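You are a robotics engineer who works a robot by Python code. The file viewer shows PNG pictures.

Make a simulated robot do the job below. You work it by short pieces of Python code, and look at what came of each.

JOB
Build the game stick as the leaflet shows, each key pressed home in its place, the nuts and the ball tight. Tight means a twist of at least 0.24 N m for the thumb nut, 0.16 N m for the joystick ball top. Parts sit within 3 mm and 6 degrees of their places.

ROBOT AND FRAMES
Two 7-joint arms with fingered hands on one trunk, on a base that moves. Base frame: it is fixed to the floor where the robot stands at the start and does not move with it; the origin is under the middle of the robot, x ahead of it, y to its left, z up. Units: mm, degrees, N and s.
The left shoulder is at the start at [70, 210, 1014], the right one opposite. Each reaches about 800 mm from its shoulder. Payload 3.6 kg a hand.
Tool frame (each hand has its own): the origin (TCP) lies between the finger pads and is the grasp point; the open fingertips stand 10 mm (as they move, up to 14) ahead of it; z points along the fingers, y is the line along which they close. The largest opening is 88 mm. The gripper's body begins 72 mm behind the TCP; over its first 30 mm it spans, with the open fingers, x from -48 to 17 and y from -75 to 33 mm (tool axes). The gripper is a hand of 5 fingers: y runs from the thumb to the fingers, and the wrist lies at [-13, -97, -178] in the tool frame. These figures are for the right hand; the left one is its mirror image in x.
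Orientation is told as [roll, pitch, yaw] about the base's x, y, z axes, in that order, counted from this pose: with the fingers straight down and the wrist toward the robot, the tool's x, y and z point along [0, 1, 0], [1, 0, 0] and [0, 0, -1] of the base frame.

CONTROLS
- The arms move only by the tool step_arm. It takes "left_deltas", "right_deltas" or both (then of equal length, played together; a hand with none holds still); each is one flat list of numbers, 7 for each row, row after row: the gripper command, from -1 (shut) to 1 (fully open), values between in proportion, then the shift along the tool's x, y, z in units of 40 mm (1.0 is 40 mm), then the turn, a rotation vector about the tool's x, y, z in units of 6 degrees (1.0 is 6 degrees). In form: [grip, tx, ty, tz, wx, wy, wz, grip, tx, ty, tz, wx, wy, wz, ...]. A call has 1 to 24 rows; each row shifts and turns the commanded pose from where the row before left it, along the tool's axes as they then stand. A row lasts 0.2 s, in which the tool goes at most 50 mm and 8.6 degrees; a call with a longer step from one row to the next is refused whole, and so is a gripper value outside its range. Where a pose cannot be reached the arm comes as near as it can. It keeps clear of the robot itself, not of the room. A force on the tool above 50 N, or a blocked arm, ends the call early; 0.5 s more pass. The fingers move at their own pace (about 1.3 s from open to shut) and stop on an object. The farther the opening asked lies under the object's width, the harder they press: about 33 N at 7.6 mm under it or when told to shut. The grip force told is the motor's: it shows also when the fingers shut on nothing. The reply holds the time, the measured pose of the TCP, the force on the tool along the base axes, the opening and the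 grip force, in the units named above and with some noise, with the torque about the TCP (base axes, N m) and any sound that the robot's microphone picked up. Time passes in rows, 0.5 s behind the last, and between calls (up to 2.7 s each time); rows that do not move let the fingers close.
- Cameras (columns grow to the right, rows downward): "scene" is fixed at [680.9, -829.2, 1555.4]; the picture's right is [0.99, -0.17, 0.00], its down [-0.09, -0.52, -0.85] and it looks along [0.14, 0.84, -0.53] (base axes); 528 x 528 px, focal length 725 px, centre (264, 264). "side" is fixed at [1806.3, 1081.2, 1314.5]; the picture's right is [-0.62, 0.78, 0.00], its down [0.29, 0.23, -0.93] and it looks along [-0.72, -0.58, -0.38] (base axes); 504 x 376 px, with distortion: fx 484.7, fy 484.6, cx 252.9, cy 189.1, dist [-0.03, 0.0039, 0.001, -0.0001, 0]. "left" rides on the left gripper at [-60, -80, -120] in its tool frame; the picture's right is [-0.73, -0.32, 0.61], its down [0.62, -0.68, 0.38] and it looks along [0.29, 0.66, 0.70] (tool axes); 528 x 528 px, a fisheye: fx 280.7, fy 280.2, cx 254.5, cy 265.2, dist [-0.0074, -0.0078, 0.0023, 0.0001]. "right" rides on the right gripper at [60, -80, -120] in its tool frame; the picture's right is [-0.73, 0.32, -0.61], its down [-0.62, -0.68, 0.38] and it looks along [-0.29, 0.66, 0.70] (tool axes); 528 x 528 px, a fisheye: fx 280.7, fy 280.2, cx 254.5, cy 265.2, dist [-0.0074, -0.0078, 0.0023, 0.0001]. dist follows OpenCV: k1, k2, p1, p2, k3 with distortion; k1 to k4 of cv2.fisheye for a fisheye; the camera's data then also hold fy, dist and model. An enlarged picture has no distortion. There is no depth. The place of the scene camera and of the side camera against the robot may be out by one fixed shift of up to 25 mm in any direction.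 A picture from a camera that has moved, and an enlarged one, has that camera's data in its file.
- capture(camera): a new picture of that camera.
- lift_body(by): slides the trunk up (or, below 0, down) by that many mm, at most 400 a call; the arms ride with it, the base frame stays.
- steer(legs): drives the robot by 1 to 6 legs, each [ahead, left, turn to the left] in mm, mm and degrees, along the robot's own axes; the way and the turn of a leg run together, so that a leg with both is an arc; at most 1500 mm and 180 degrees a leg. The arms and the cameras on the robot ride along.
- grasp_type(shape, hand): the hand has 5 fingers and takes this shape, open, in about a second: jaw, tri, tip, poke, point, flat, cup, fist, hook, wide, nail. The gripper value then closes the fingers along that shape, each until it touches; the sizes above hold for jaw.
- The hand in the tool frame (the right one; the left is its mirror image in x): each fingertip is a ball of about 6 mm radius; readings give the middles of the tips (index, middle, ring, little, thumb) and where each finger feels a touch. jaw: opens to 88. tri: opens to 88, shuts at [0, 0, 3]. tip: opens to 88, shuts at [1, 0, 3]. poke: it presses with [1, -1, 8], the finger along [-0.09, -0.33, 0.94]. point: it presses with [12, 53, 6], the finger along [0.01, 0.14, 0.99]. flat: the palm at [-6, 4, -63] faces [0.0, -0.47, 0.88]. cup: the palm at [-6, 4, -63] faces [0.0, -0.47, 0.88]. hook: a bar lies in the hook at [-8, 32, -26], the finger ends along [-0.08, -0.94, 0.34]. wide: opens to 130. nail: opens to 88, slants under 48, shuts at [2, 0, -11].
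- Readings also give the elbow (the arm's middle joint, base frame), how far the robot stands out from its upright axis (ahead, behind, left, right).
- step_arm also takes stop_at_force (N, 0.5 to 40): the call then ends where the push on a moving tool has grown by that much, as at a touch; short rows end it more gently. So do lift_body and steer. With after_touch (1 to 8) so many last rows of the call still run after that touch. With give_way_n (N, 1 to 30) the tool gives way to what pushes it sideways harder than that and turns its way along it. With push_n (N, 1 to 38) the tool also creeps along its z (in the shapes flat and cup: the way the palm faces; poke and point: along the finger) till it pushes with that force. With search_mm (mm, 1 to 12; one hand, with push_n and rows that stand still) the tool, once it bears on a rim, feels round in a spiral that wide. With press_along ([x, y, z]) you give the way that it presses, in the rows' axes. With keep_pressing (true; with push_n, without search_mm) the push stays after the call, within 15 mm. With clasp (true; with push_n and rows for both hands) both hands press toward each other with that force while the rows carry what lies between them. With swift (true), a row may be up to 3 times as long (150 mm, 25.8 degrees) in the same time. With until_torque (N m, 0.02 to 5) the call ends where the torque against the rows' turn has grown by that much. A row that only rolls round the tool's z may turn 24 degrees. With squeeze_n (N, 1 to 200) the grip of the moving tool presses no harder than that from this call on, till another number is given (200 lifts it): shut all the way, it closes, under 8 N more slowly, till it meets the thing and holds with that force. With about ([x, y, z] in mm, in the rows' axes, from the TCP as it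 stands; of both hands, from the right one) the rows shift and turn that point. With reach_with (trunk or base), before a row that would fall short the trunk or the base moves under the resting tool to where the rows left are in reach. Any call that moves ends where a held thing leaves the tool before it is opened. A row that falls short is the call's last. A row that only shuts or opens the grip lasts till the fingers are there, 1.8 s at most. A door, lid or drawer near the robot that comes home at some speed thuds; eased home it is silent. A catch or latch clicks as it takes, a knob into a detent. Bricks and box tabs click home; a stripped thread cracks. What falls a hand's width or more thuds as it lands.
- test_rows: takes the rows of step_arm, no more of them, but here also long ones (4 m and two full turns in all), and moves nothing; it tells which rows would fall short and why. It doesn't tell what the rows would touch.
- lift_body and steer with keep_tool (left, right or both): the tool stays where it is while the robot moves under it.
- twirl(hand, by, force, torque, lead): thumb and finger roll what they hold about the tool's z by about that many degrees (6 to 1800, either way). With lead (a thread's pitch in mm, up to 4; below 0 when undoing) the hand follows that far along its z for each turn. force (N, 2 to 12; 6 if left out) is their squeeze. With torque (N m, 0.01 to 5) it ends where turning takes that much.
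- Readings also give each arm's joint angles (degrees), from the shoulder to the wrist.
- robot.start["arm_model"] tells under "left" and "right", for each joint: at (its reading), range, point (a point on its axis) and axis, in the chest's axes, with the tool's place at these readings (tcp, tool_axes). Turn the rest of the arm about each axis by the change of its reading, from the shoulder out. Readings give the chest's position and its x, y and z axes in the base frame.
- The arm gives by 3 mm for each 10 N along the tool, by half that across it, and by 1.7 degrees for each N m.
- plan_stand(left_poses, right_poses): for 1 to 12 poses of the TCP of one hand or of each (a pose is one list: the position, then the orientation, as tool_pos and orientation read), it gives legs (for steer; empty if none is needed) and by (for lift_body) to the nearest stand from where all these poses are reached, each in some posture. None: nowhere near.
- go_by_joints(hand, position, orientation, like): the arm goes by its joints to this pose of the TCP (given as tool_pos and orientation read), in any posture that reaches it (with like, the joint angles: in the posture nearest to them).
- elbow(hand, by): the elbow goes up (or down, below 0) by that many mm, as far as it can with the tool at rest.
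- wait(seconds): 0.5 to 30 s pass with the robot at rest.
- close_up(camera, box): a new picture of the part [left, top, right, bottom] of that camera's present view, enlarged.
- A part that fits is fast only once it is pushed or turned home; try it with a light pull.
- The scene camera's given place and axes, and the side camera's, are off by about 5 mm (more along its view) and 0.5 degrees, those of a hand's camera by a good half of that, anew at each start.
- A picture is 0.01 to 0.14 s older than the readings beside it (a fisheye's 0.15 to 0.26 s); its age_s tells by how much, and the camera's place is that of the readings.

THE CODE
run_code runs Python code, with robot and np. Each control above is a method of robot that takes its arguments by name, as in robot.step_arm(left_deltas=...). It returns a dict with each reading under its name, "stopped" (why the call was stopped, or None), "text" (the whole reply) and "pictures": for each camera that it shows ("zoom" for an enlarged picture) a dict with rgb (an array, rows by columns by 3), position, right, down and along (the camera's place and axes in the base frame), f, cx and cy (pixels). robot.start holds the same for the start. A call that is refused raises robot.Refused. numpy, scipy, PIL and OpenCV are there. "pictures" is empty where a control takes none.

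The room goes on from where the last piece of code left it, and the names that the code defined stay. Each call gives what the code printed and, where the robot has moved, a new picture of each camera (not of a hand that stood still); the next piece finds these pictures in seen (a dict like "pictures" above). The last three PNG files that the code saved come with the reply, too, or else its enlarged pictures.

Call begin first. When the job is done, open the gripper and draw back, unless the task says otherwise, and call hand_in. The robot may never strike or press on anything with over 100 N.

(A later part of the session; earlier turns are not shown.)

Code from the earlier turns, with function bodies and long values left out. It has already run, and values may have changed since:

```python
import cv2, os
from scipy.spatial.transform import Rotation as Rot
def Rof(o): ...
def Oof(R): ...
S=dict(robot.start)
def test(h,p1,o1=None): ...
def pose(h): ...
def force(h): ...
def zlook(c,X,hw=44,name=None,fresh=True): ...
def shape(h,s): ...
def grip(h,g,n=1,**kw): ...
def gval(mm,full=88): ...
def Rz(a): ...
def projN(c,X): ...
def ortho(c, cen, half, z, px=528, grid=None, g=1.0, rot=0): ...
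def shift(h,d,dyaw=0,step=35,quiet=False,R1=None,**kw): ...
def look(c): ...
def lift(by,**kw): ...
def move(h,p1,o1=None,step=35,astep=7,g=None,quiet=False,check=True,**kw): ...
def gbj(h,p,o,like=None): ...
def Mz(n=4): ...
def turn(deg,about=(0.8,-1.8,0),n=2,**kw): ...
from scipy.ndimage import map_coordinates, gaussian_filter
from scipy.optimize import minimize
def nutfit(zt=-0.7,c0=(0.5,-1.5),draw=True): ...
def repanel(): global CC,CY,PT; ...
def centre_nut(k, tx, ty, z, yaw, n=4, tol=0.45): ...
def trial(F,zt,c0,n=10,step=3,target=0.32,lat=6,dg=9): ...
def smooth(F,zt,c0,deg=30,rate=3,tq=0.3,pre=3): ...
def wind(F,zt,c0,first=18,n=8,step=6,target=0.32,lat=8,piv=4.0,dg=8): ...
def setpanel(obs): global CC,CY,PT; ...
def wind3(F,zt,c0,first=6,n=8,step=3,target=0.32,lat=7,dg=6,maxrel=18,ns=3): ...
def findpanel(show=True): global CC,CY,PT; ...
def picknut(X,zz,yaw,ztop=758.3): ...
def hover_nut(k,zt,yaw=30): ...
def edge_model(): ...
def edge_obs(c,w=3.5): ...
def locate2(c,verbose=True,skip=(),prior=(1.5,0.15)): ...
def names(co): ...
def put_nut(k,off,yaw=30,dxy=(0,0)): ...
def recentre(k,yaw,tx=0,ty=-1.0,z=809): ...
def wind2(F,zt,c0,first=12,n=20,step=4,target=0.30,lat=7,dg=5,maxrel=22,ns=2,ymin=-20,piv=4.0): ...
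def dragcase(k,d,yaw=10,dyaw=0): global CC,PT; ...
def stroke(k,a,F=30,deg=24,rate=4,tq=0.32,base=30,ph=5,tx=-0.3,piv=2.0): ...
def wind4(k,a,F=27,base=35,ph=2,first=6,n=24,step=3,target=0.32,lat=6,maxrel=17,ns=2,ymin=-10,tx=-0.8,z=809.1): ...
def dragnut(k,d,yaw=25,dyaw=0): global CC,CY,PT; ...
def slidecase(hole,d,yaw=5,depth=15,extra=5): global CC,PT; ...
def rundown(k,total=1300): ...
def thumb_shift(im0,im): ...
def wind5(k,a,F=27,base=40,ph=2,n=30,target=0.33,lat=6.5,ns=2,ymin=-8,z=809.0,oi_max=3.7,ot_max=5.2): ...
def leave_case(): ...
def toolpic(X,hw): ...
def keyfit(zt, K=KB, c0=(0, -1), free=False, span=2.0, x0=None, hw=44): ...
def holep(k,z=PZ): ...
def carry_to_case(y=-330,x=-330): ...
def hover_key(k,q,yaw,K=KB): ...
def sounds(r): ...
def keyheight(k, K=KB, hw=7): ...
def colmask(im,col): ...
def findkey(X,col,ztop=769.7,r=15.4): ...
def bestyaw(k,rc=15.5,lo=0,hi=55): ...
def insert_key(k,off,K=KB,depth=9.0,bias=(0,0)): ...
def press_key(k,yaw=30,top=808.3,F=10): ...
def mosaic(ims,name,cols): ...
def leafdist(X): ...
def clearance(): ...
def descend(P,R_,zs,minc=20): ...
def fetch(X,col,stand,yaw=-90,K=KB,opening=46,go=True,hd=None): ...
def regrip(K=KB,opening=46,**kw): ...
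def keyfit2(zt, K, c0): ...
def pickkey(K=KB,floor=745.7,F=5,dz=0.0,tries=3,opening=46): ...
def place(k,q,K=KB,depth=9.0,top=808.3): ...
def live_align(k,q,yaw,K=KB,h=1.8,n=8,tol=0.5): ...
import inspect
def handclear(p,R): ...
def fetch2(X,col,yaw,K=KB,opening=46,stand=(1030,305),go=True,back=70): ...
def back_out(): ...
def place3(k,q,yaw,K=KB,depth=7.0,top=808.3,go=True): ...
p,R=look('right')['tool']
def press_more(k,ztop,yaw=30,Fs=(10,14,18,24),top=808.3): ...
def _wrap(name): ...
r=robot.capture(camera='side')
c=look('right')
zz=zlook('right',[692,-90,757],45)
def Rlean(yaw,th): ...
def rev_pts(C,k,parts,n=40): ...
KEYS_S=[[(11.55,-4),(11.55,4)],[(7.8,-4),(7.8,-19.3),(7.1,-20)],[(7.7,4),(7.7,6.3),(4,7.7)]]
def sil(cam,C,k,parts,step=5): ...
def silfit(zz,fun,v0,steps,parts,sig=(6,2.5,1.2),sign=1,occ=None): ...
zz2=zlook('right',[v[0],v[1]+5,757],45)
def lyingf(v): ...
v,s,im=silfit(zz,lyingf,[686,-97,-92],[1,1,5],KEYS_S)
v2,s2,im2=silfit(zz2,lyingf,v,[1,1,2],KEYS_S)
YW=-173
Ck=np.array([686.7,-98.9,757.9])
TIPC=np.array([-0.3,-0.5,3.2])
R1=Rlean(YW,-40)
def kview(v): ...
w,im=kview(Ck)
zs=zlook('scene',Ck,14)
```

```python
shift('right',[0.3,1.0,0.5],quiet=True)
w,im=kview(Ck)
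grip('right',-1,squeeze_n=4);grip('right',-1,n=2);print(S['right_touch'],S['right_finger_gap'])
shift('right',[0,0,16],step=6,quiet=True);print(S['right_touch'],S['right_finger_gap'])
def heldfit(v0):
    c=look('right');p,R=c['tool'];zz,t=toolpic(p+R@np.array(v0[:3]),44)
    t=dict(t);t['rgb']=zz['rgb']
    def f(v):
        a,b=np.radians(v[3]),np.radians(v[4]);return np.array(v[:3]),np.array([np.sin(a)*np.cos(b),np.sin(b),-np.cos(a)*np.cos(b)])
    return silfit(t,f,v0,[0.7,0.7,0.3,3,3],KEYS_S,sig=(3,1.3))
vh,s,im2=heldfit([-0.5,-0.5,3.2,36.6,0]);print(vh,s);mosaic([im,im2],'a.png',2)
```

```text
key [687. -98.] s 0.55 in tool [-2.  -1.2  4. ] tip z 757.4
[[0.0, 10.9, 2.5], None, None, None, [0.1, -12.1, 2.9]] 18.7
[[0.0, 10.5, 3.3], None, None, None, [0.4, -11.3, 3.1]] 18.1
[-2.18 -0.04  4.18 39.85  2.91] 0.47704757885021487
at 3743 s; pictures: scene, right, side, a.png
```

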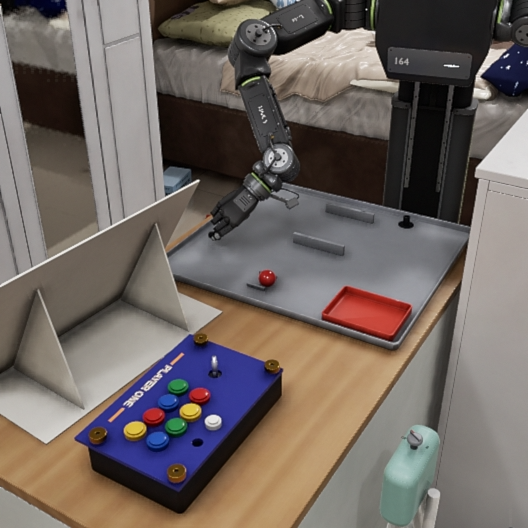

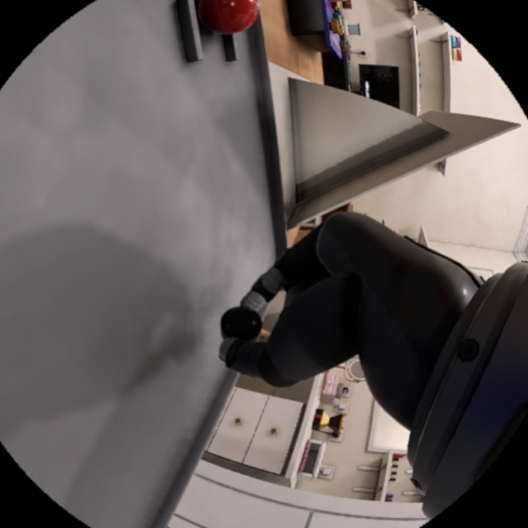

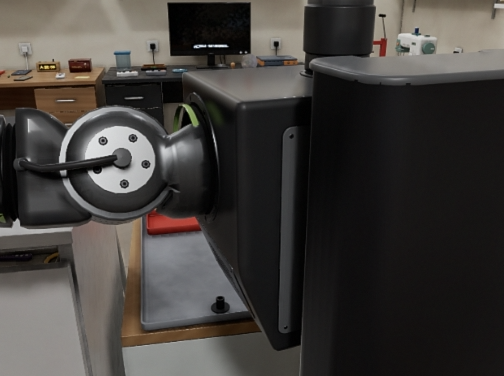

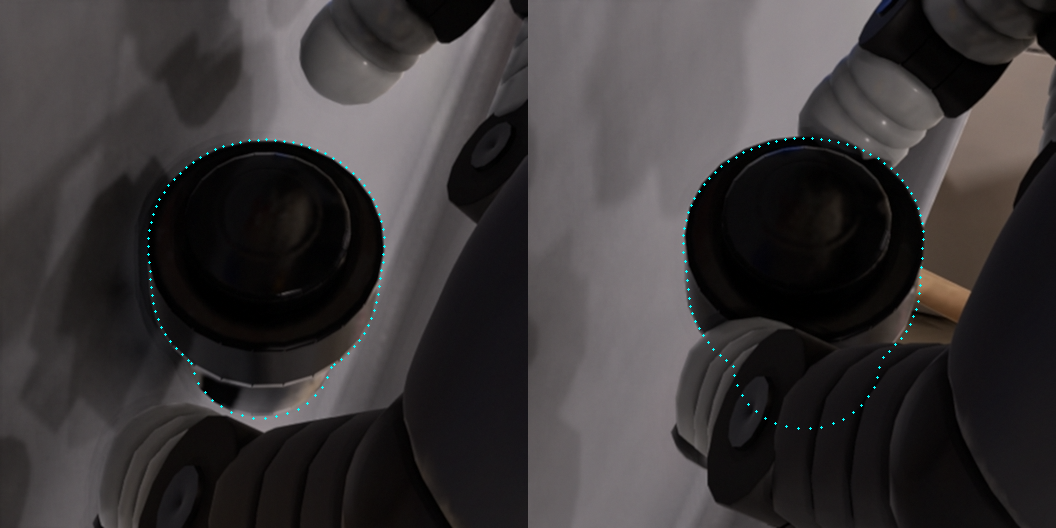

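```python
Cin=np.array([-1.5,-0.3,3.8]);Xs=np.array([700,-150,765.7])
Rm=Rlean(YW,0);move('right',np.array([692,-120,782])-Rm@Cin,Rm,quiet=True,astep=6)
R2=Rlean(YW,38);move('right',Xs+[0,0,9]-R2@Cin,R2,quiet=True,astep=6);print(S['right_touch'],S['right_finger_gap'])
r=shift('right',[0,0,-12],step=1.2,stop_at_force=1.5,quiet=True);p,R=pose('right');print(r['stopped'],(p+R@Cin).round(1),S['right_touch'],force('right'))
zz=zlook('right',Xs,44);zs=zlook('scene',Xs,14);mosaic([zz['rgb'],zs['rgb']],'a.png',2)
```

```text
right pos [ 700.3 -147.6  778. ] ori [  37.7    0.3 -173.1] F [ 0.1  0.5 -0.8] M [0.02 0.03 0.  ] gap 4.2 gf 0.0 STOP stopped in row 7 (right hand): the held thing left the tool; the commanded pose is now the measured one
Traceback (most recent call last):
  File "code262", line 3, in <module>
    R2=Rlean(YW,38);move('right',Xs+[0,0,9]-R2@Cin,R2,quiet=True,astep=6);print(S['right_touch'],S['right_finger_gap'])
                    ~~~~^^^^^^^^^^^^^^^^^^^^^^^^^^^^^^^^^^^^^^^^^^^^^^^^^
  File "code71", line 9, in move
    r=run(h,mkrows(p0,Ra,p1,Rb,G[h],step,astep),**kw)
  File "code64", line 14, in run
    st(h);raise Halt(r['stopped'])
          ^^^^^^^^^^^^^^^^^^^^^^^^
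Halt: stopped in row 7 (right hand): the held thing left the tool; the commanded pose is now the measured one
at 3747 s; pictures: scene, right, side
```

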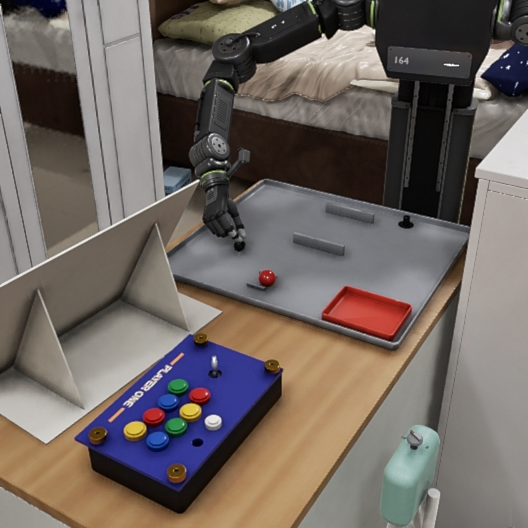

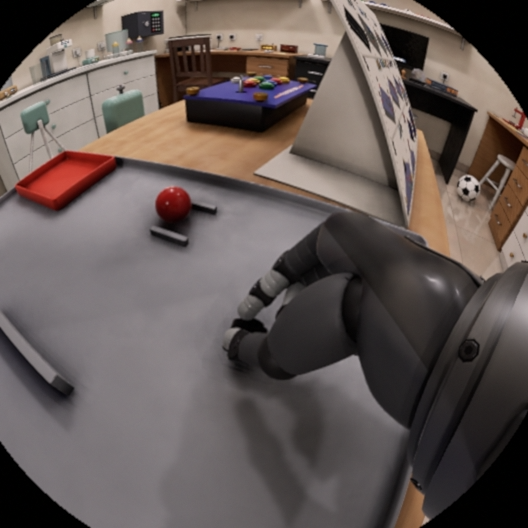

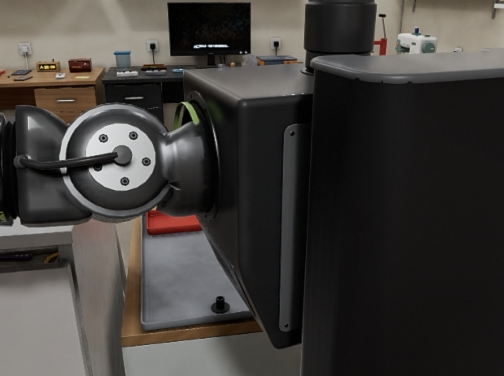

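```python
zs0=zlook('scene',[700,-150,758],16)
shift('right',[0,10,45],quiet=True,stop_at_force=3);grip('right',gval(38))
move('right',[725,-150,830],Rlean(YW,0),quiet=True)
zz=zlook('right',[700,-150,758],60);zs=zlook('scene',[700,-150,758],16);mosaic([zs0['rgb'],zz['rgb'],zs['rgb']],'a.png',3)
```

```text
at 3754 s; pictures: scene, right, side, a.png
```

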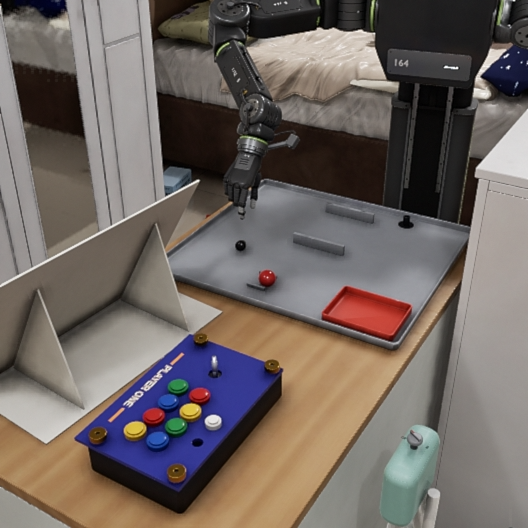

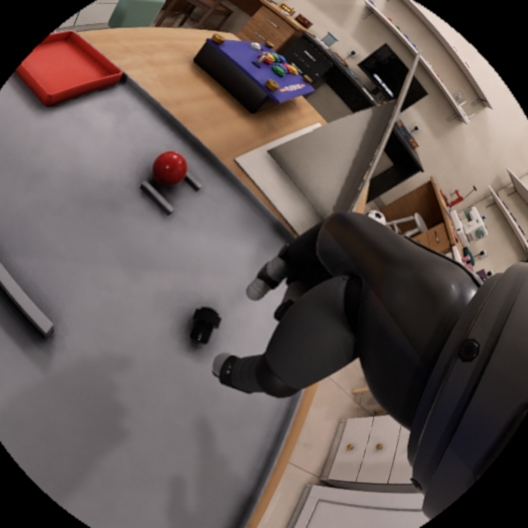

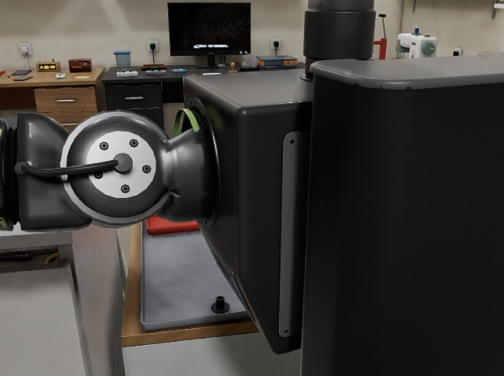

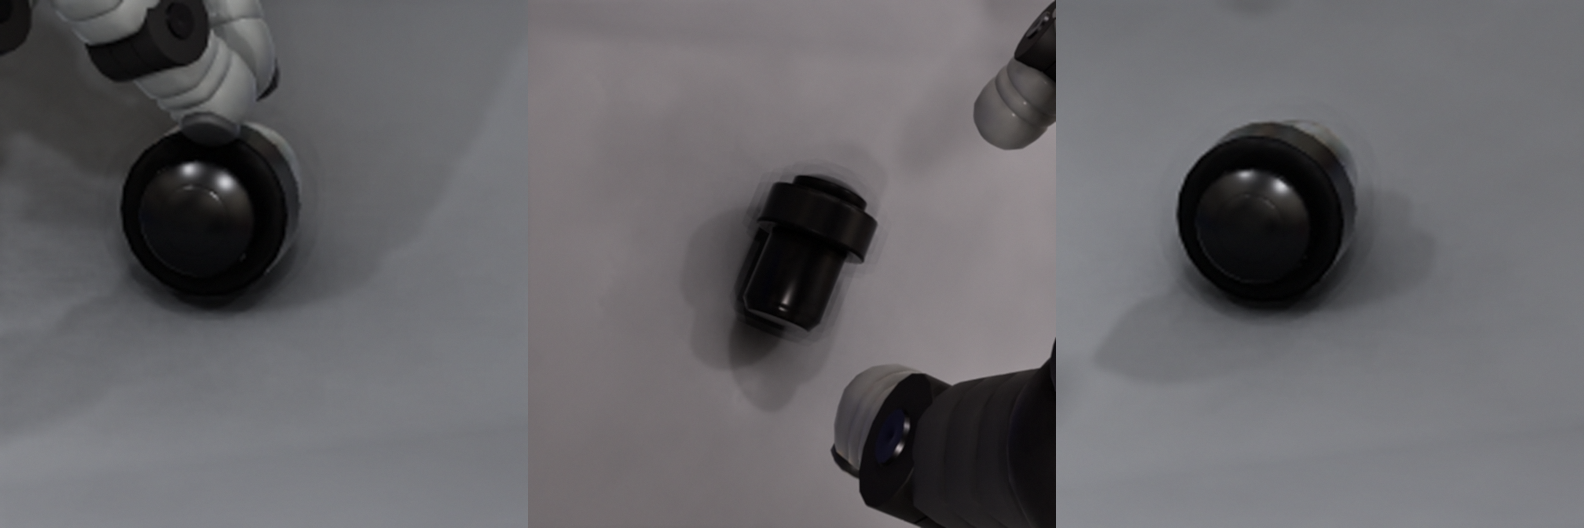

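```python
KEYS_S[1]=[(7.8,-4),(7.8,-18.5),(6.5,-20)]
best=min([silfit(zz,lyingf,[x0,y0,-150],[1.5,1.5,6],KEYS_S,sig=(10,5,2.5,1.2)) for x0,y0 in((697,-153),(700,-150),(695,-148))],key=lambda t:-t[1])
v,s,im=best;print(v,s);mosaic([im],'a.png',1)
shape('right','tri');grip('right',gval(44),squeeze_n=5)
for yw in(-90,-100):print(test('right',np.array([700,-150,765.]),Rof([0,0,yw]))[:120].split('\n')[0])
```

```text
[ 695.16 -151.25 -160.85] 0.599427439962561
tri [[7.0, 49.2, 1.8], [-7.6, 46.8, 3.9], [-21.1, -6.8, -46.8], [-30.5, -6.6, -52.5], [-0.4, -49.3, 0.2]] 79.7
every row is in reach
every row is in reach
at 3756 s; pictures: scene, right, side, a.png
```

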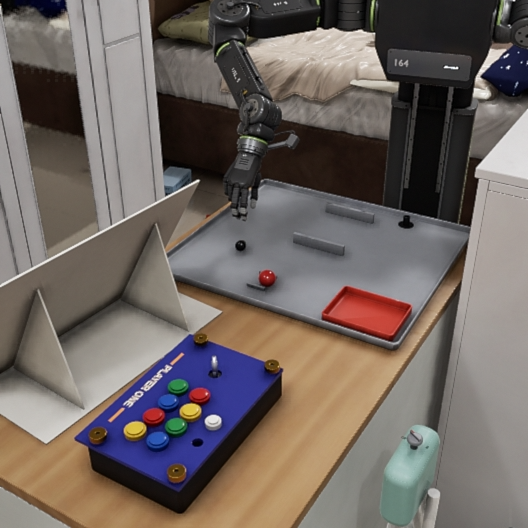

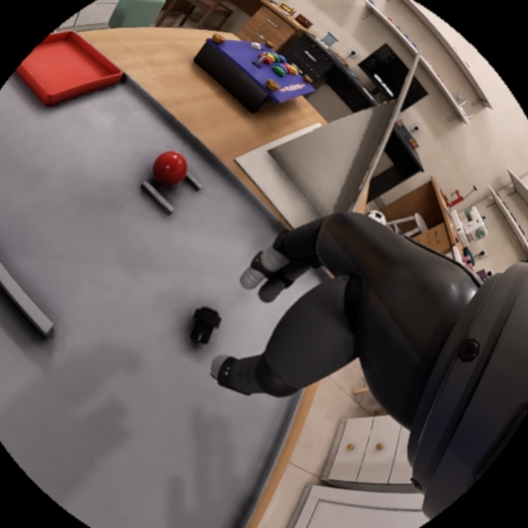

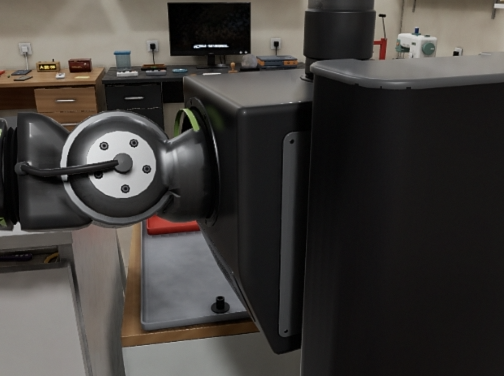

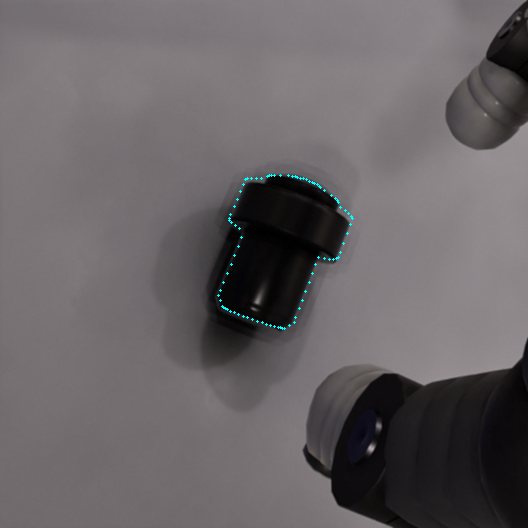

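```python
C,k=lyingf(v);kh=np.array([k[0],k[1],0]);kh/=np.linalg.norm(kh);M=C-6.0*kh;M[2]=745.7+12
Ra=Rof([0,0,v[2]])@Rot.from_euler('x',-7,degrees=True).as_matrix()
if (Ra@[0,1,0])[2]<0: Ra=Rof([0,0,v[2]])@Rot.from_euler('x',7,degrees=True).as_matrix()
print((Ra@[0,1,0]).round(2))
move('right',M-Ra@TIPC+[0,0,25],Ra,quiet=True,stop_at_force=3)
zz=zlook('right',M,50);v,s,im=silfit(zz,lyingf,v,[1,1,4],KEYS_S);print(v,s)
C,k=lyingf(v);M=C-6.0*kh;M[2]=745.7+12
move('right',M-Ra@TIPC,Ra,quiet=True,stop_at_force=3,step=4);print(S['stopped'])
z1=zlook('right',M,50)
grip('right',-1,squeeze_n=4);grip('right',-1,n=2);print(S['right_touch'],S['right_finger_gap'])
z2=zlook('right',M,50);mosaic([im,z1['rgb'],z2['rgb']],'a.png',3)
```

```text
[-0.94 -0.33  0.12]
[ 697.58 -150.07 -167.85] 0.3222917531453786
None
[[5.5, 11.9, 3.8], [-5.9, 13.8, 3.0], None, None, [-0.1, -16.6, 1.6]] 25.0
at 3764 s; pictures: scene, right, side, a.png
```

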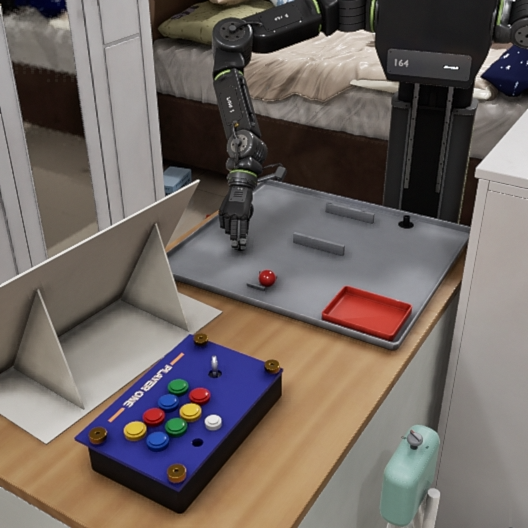

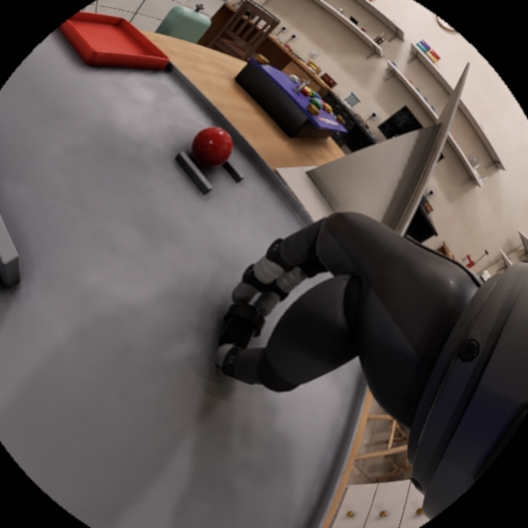

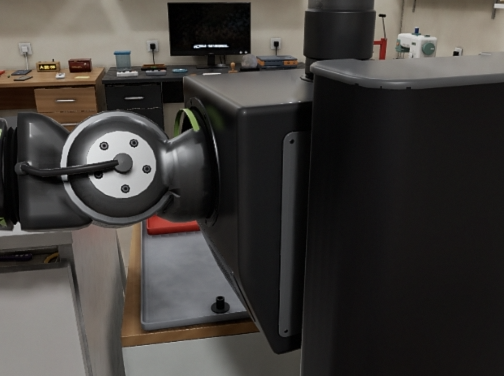

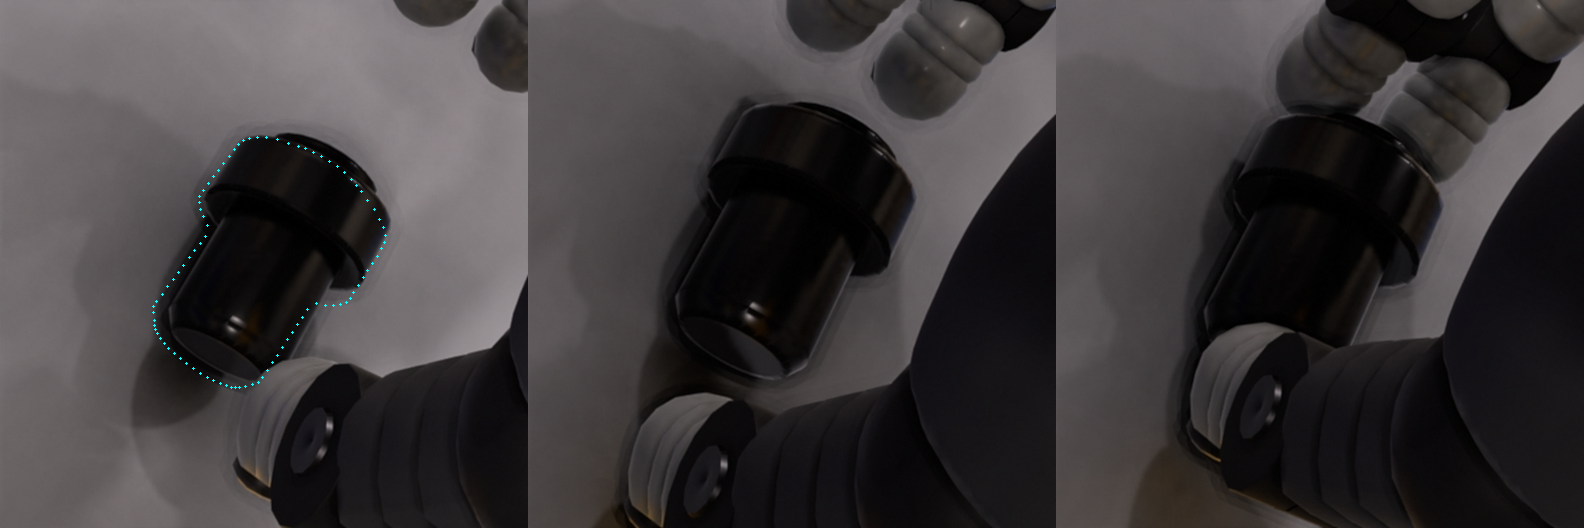

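```python
shift('right',[0,0,4],quiet=True,step=2)
p,R=pose('right');Rn=Rz(66)@R;Mn=np.array([672,-88,(p+R@TIPC)[2]])
move('right',Mn-Rn@TIPC,Rn,quiet=True,step=12,astep=6);print(S['right_touch'],S['right_finger_gap'])
r=shift('right',[0,0,-5.5],step=1,stop_at_force=1.5,quiet=True);print(r['stopped'],pose('right')[0])
grip('right',gval(40));shift('right',[0,0,40],quiet=True)
move('right',[700,-90,820],[0,0,-180],quiet=True)
zz=zlook('right',[672,-90,758],50)
best=min([silfit(zz,lyingf,[x0,y0,-95],[1.5,1.5,6],KEYS_S,sig=(10,5,2.5,1.2)) for x0,y0 in((672,-94),(670,-92),(674,-97))],key=lambda t:-t[1])
v,s,im=best;print(v,s);c=look('right');mosaic([im,ortho(c,[720,-170],150,760,px=528)],'a.png',2)
```

```text
Traceback (most recent call last):
  File "code266", line 3, in <module>
    move('right',Mn-Rn@TIPC,Rn,quiet=True,step=12,astep=6);print(S['right_touch'],S['right_finger_gap'])
    ~~~~^^^^^^^^^^^^^^^^^^^^^^^^^^^^^^^^^^^^^^^^^^^^^^^^^^
  File "code71", line 8, in move
    if not t.startswith('every row'): raise Halt(t.split('\n')[0])
                                      ^^^^^^^^^^^^^^^^^^^^^^^^^^^^
Halt: right hand would fall short: row 7, 8 (row 7: the arm is stretched; short by 3.0 mm and 2.0 degrees; the last pose is in reach with the trunk moved by -100.0 mm; with reach_with the robot looks for a place from which the rows are in reach)
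at 3765 s; pictures: scene, right, side
```

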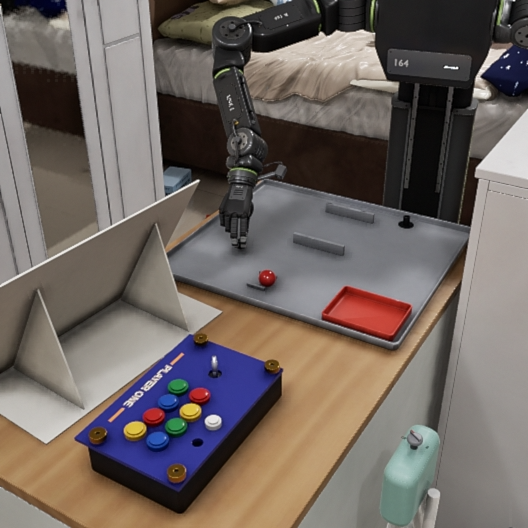

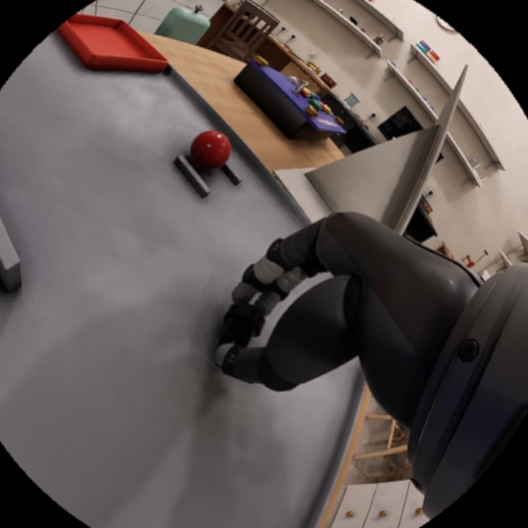

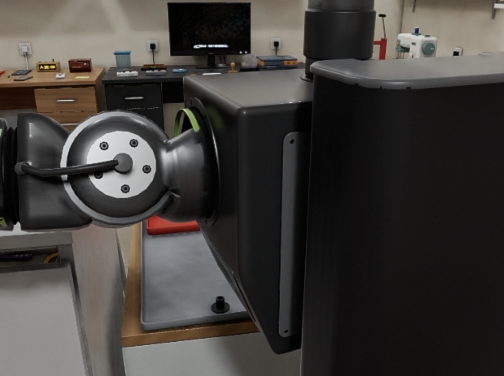

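```python
p,R=pose('right');Rn=Rz(60)@R;Mn=np.array([700,-80,(p+R@TIPC)[2]])
move('right',Mn-Rn@TIPC,Rn,quiet=True,step=12,astep=6);print(S['right_touch'],S['right_finger_gap'])
r=shift('right',[0,0,-5.5],step=1,stop_at_force=1.5,quiet=True);print(r['stopped'],pose('right')[0])
grip('right',gval(40));shift('right',[0,0,40],quiet=True)
move('right',[725,-85,820],[0,0,-185],quiet=True)
zz=zlook('right',[700,-82,758],50)
best=min([silfit(zz,lyingf,[x0,y0,-100],[1.5,1.5,6],KEYS_S,sig=(10,5,2.5,1.2)) for x0,y0 in((699,-86),(697,-84),(701,-89))],key=lambda t:-t[1])
v,s,im=best;print(v,s);c=look('right');mosaic([im,ortho(c,[720,-170],150,760,px=528)],'a.png',2)
```

```text
[[4.5, 13.0, 3.8], [-6.9, 13.3, 4.3], None, None, [-0.8, -14.2, 2.9]] 24.8
stopped in row 6 (right hand): the force on the tool changed by as much as was asked; the commanded pose now lies on the row's line, as far along as the tool got [698.44 -77.15 760.4 ]
Traceback (most recent call last):
  File "code267", line 5, in <module>
    move('right',[725,-85,820],[0,0,-185],quiet=True)
    ~~~~^^^^^^^^^^^^^^^^^^^^^^^^^^^^^^^^^^^^^^^^^^^^^
  File "code71", line 8, in move
    if not t.startswith('every row'): raise Halt(t.split('\n')[0])
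                                      ^^^^^^^^^^^^^^^^^^^^^^^^^^^^
Halt: right hand would fall short: row 9, 10 (row 9: joint 5, 6, 7 at its end (1 is at the shoulder); short by 2.0 mm and 4.0 degrees; another posture of the arm reaches the last pose; with reach_with the robot looks for a place from which the rows are in reach)
at 3773 s; pictures: scene, right, side
```

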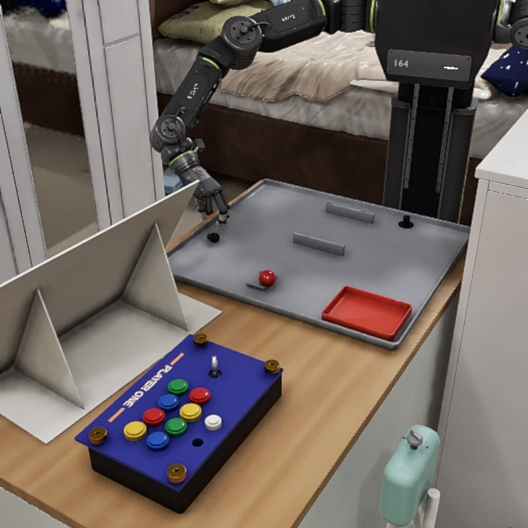

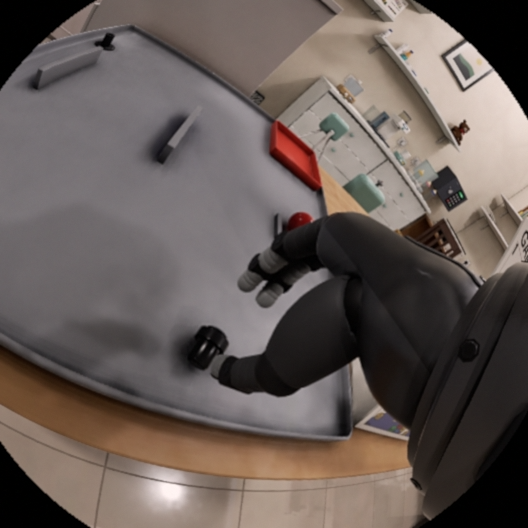

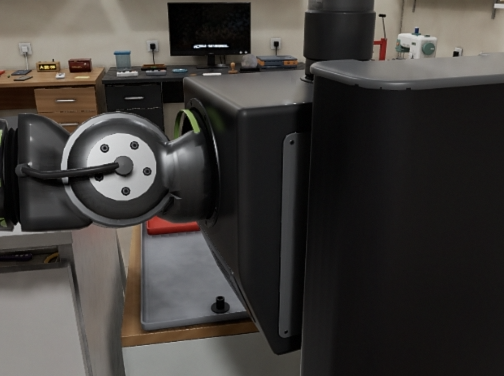

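```python
print(S['right_joint angles'])
zzA=zlook('right',[700,-82,758],50)
for P_,yw in(([720,-90,825],-130),([725,-95,825],-155),([725,-90,820],-175),([725,-85,820],-185)):
    t=test('right',np.array(P_,float),Rof([0,0,yw]));print(yw,t.split('\n')[0][:200])
    if t.startswith('every'): move('right',P_,[0,0,yw],quiet=True);print(S['right_joint angles'])
    else: break
```

```text
[83.9, 44.2, -128.8, 41.8, -6.6, 59.8, 75.9]
-130 every row is in reach
[102.0, 56.4, -135.9, 78.9, -41.0, 25.4, 130.3]
-155 every row is in reach
[108.2, 52.9, -148.2, 86.0, -62.9, 11.5, 173.8]
-175 right hand would fall short: row 1, 2, 3, 4 (row 1: joint 3, 7 at its end (1 is at the shoulder); short by 2.0 mm and 13.0 degrees; another posture of the arm reaches the last pose; with reach_with th
at 3778 s; pictures: scene, right, side, 5124_zoom.png
```

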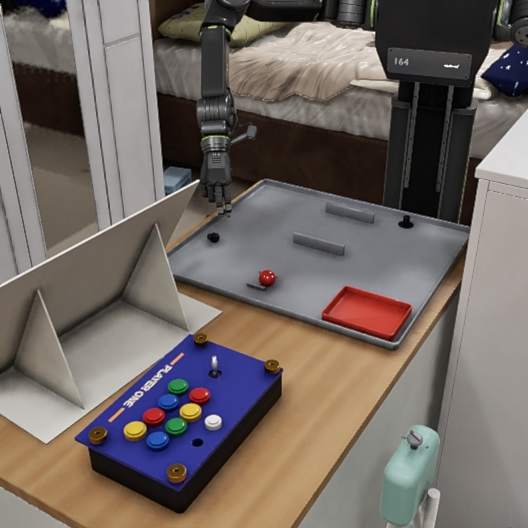

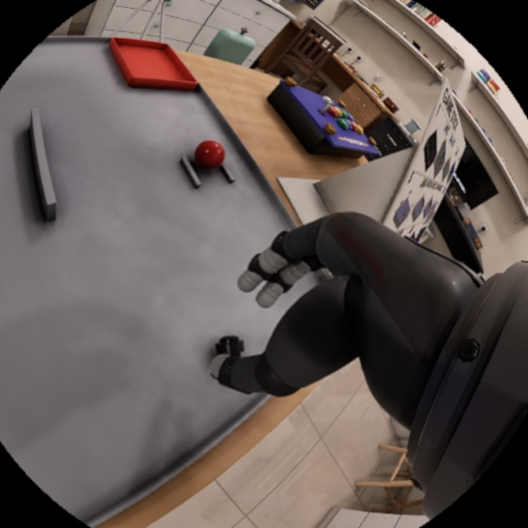

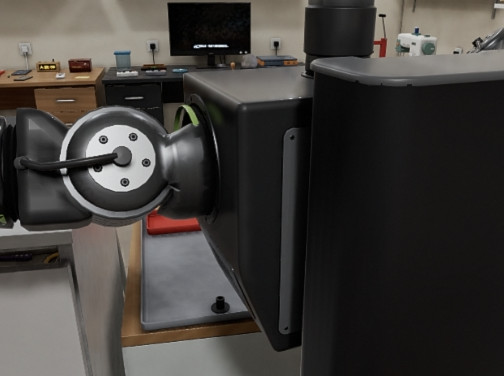

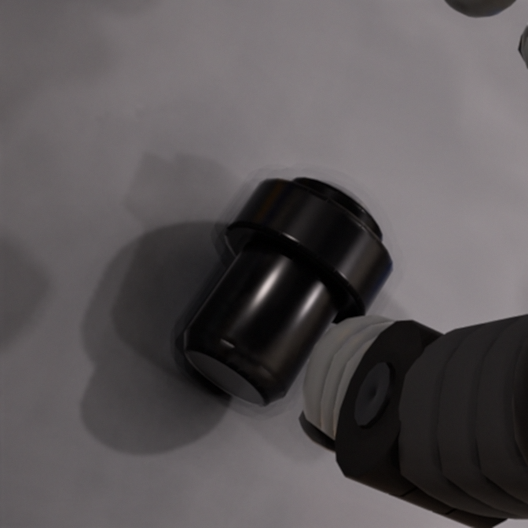

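```python
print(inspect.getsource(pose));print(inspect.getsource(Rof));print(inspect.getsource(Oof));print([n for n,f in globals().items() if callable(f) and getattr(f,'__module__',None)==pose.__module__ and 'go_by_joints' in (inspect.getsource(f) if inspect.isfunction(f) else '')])
move('right',[830,-120,960],[0,0,-140],quiet=True);print(S['right_joint angles'])
```

```text
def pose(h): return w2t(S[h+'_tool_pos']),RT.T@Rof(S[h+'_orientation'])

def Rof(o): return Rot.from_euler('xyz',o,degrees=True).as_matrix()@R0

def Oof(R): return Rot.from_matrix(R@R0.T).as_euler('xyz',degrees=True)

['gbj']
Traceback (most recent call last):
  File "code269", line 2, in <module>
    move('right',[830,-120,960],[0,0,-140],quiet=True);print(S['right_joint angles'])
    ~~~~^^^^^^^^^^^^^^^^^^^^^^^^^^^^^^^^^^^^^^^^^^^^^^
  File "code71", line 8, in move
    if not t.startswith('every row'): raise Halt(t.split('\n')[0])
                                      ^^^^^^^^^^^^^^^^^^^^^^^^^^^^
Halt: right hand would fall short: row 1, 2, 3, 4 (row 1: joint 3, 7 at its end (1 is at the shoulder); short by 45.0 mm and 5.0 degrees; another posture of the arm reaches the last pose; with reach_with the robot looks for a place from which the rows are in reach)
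at 3778 s; pictures: scene, side
```

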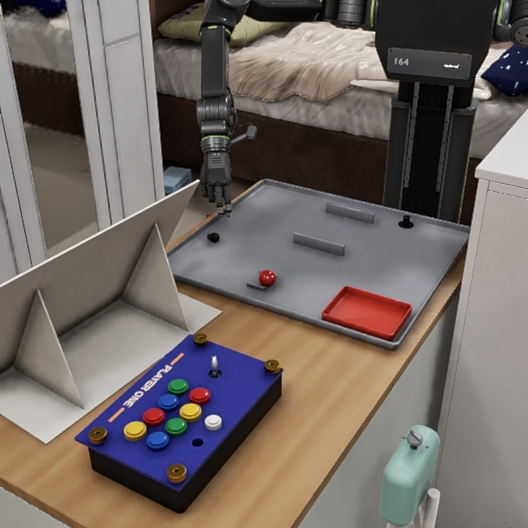

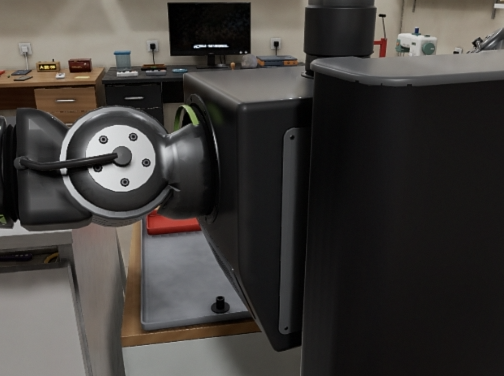

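```python
lift(120)
gbj('right',[760,-100,980],[0,0,-175],like=[93,58,-122,93,49,-41,74]);print(S['right_joint angles'])
```

```text
chest 1272.0 None
right pos [760.  -99.7 979.7] ori [   0.     0.  -174.8] F [-0.7 -0.2 -0.6] M [-0.02 -0.03  0.02] gap 39.4 gf 0.1 
[97.2, 67.2, -119.0, 107.7, 48.6, -47.1, 68.0]
[97.2, 67.2, -119.0, 107.7, 48.6, -47.1, 68.0]
at 3782 s; pictures: scene, right, left, side
```

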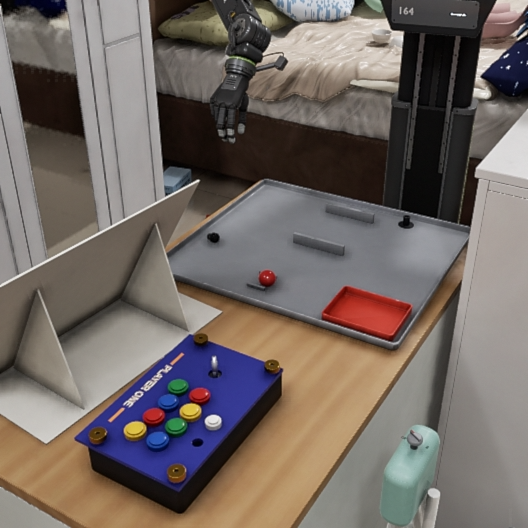

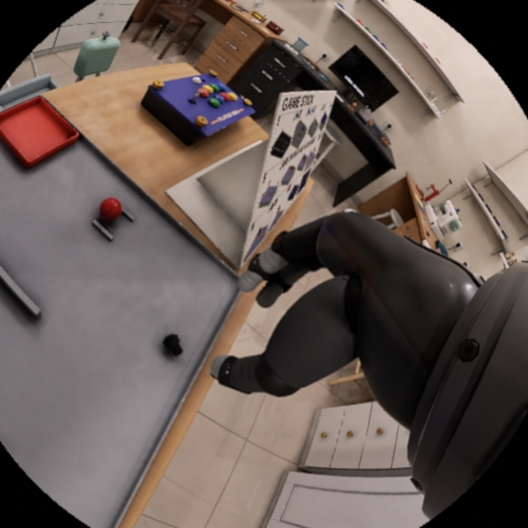

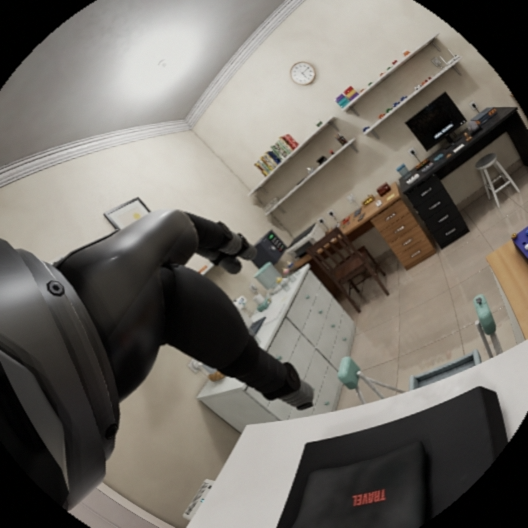

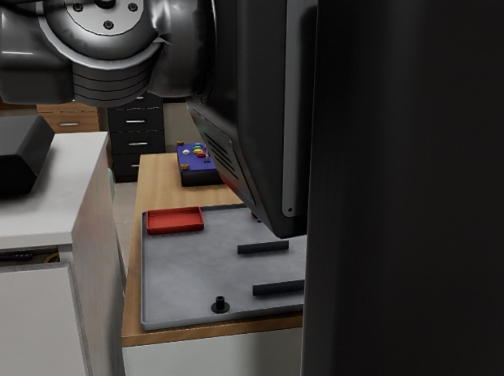

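```python
lift(-120)
move('right',[725,-85,820],[0,0,-185],quiet=True)
zz=zlook('right',[700,-82,758],50)
best=min([silfit(zz,lyingf,[x0,y0,-100],[1.5,1.5,6],KEYS_S,sig=(10,5,2.5,1.2)) for x0,y0 in((699,-86),(697,-84),(701,-89))],key=lambda t:-t[1])
v,s,im=best;print(v,s);c=look('right');mosaic([im,ortho(c,[720,-170],150,760,px=528)],'a.png',2)
YW=v[2]-90
for th in(-50,27):
    R_=Rlean(YW,th);print(th,'cam',(R_@[60,-80,-120]+[v[0],v[1],760]).round(),test('right',np.array([v[0],v[1],762.]),R_)[:200].split('\n')[0])
```

```text
chest 1148.1 None
[ 696.06  -82.09 -103.84] 0.48120485346993624
-50 cam [ 743. -228.  791.] every row is in reach
27 cam [ 774. -100.  894.] every row is in reach
at 3786 s; pictures: scene, right, left, side, a.png
```

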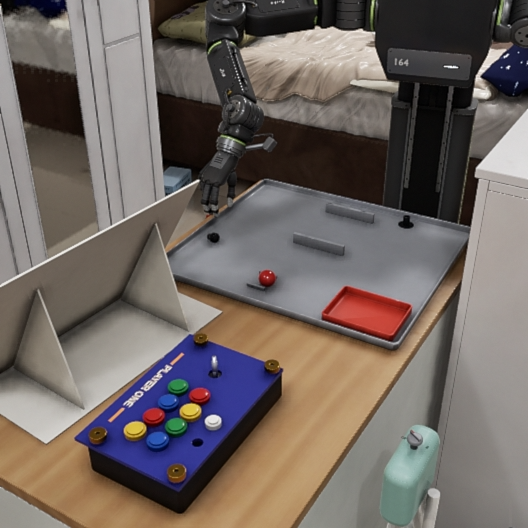

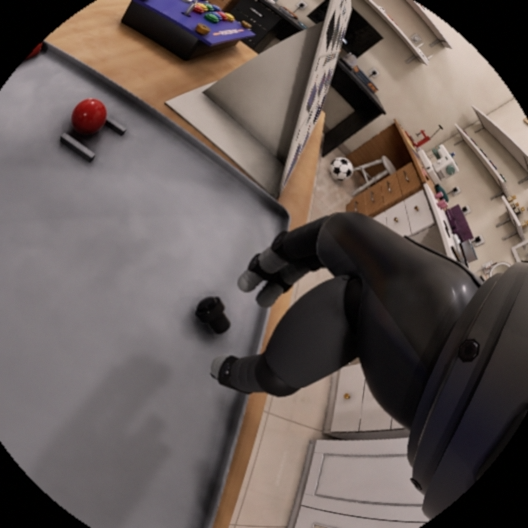

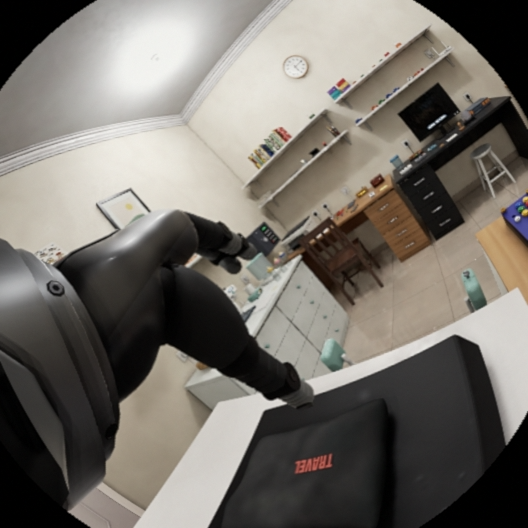

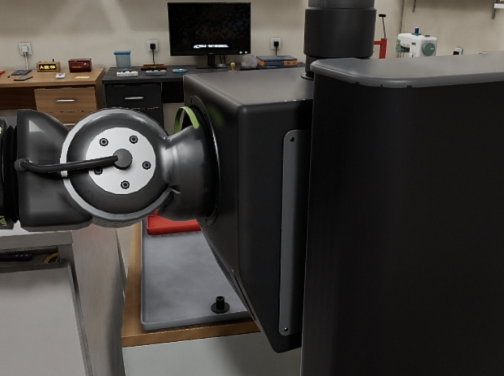

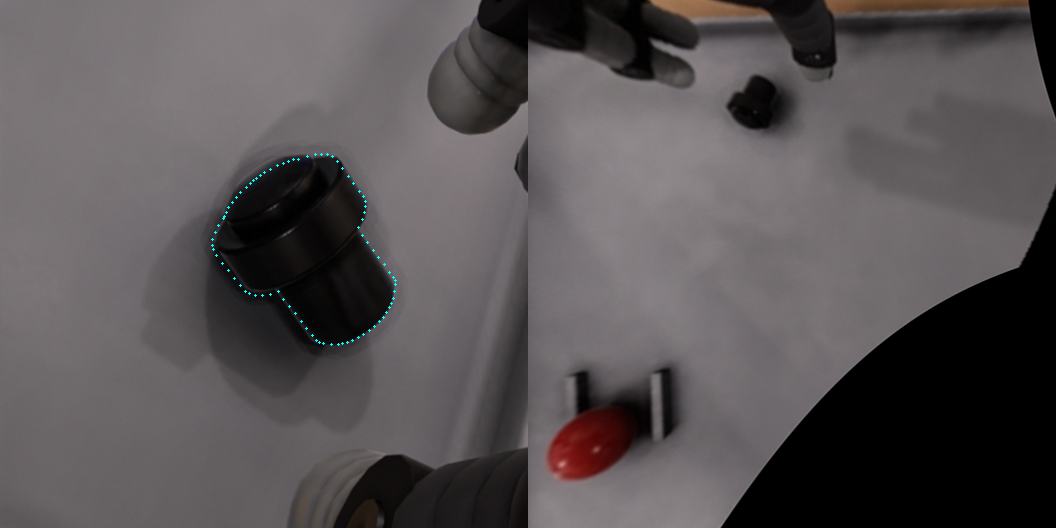

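```python
Ck=lyingf(v)[0]+[0,0,0.4];HD=v[2]-1;YW=HD-90;R1=Rlean(YW,-50);TIPC=np.array([-0.5,-0.4,3.2])
grip('right',gval(37))
move('right',[Ck[0],Ck[1]-10,825],Rlean(YW,-25),quiet=True)
move('right',Ck-R1@TIPC+[0,-2,28],R1,quiet=True,stop_at_force=3);print(S['stopped'],S['right_joint angles'])
def kview(v):
    zz=zlook('right',[v[0],v[1],758],45);f2=lambda w:lyingf([w[0],w[1],HD])
    w,s,im=silfit(zz,f2,v[:2],[1,1],KEYS_S);p,R=zz['tool'];C=lyingf([w[0],w[1],HD])[0];print('key',w.round(1),'s %.2f'%s,'in tool',(R.T@(C-p)).round(1),'tip z',(p+R@TIPC)[2].round(1));return w,im
w,im0=kview(Ck)
move('right',Ck-R1@TIPC,R1,quiet=True,stop_at_force=2,step=3);print(S['stopped'])
w,im=kview(Ck);zs=zlook('scene',Ck+[0,-50,20],45);mosaic([im0,im,zs['rgb']],'a.png',3)
```

```text
None [82.9, 21.5, -130.2, 59.3, 51.9, -81.2, 68.6]
key [696.1 -84.5] s 0.32 in tool [20.7 -1.  23.3] tip z 787.0
None
key [697.2 -84. ] s 0.37 in tool [ 1.3 -1.5  1.3] tip z 758.0
at 3793 s; pictures: scene, right, side, a.png
```

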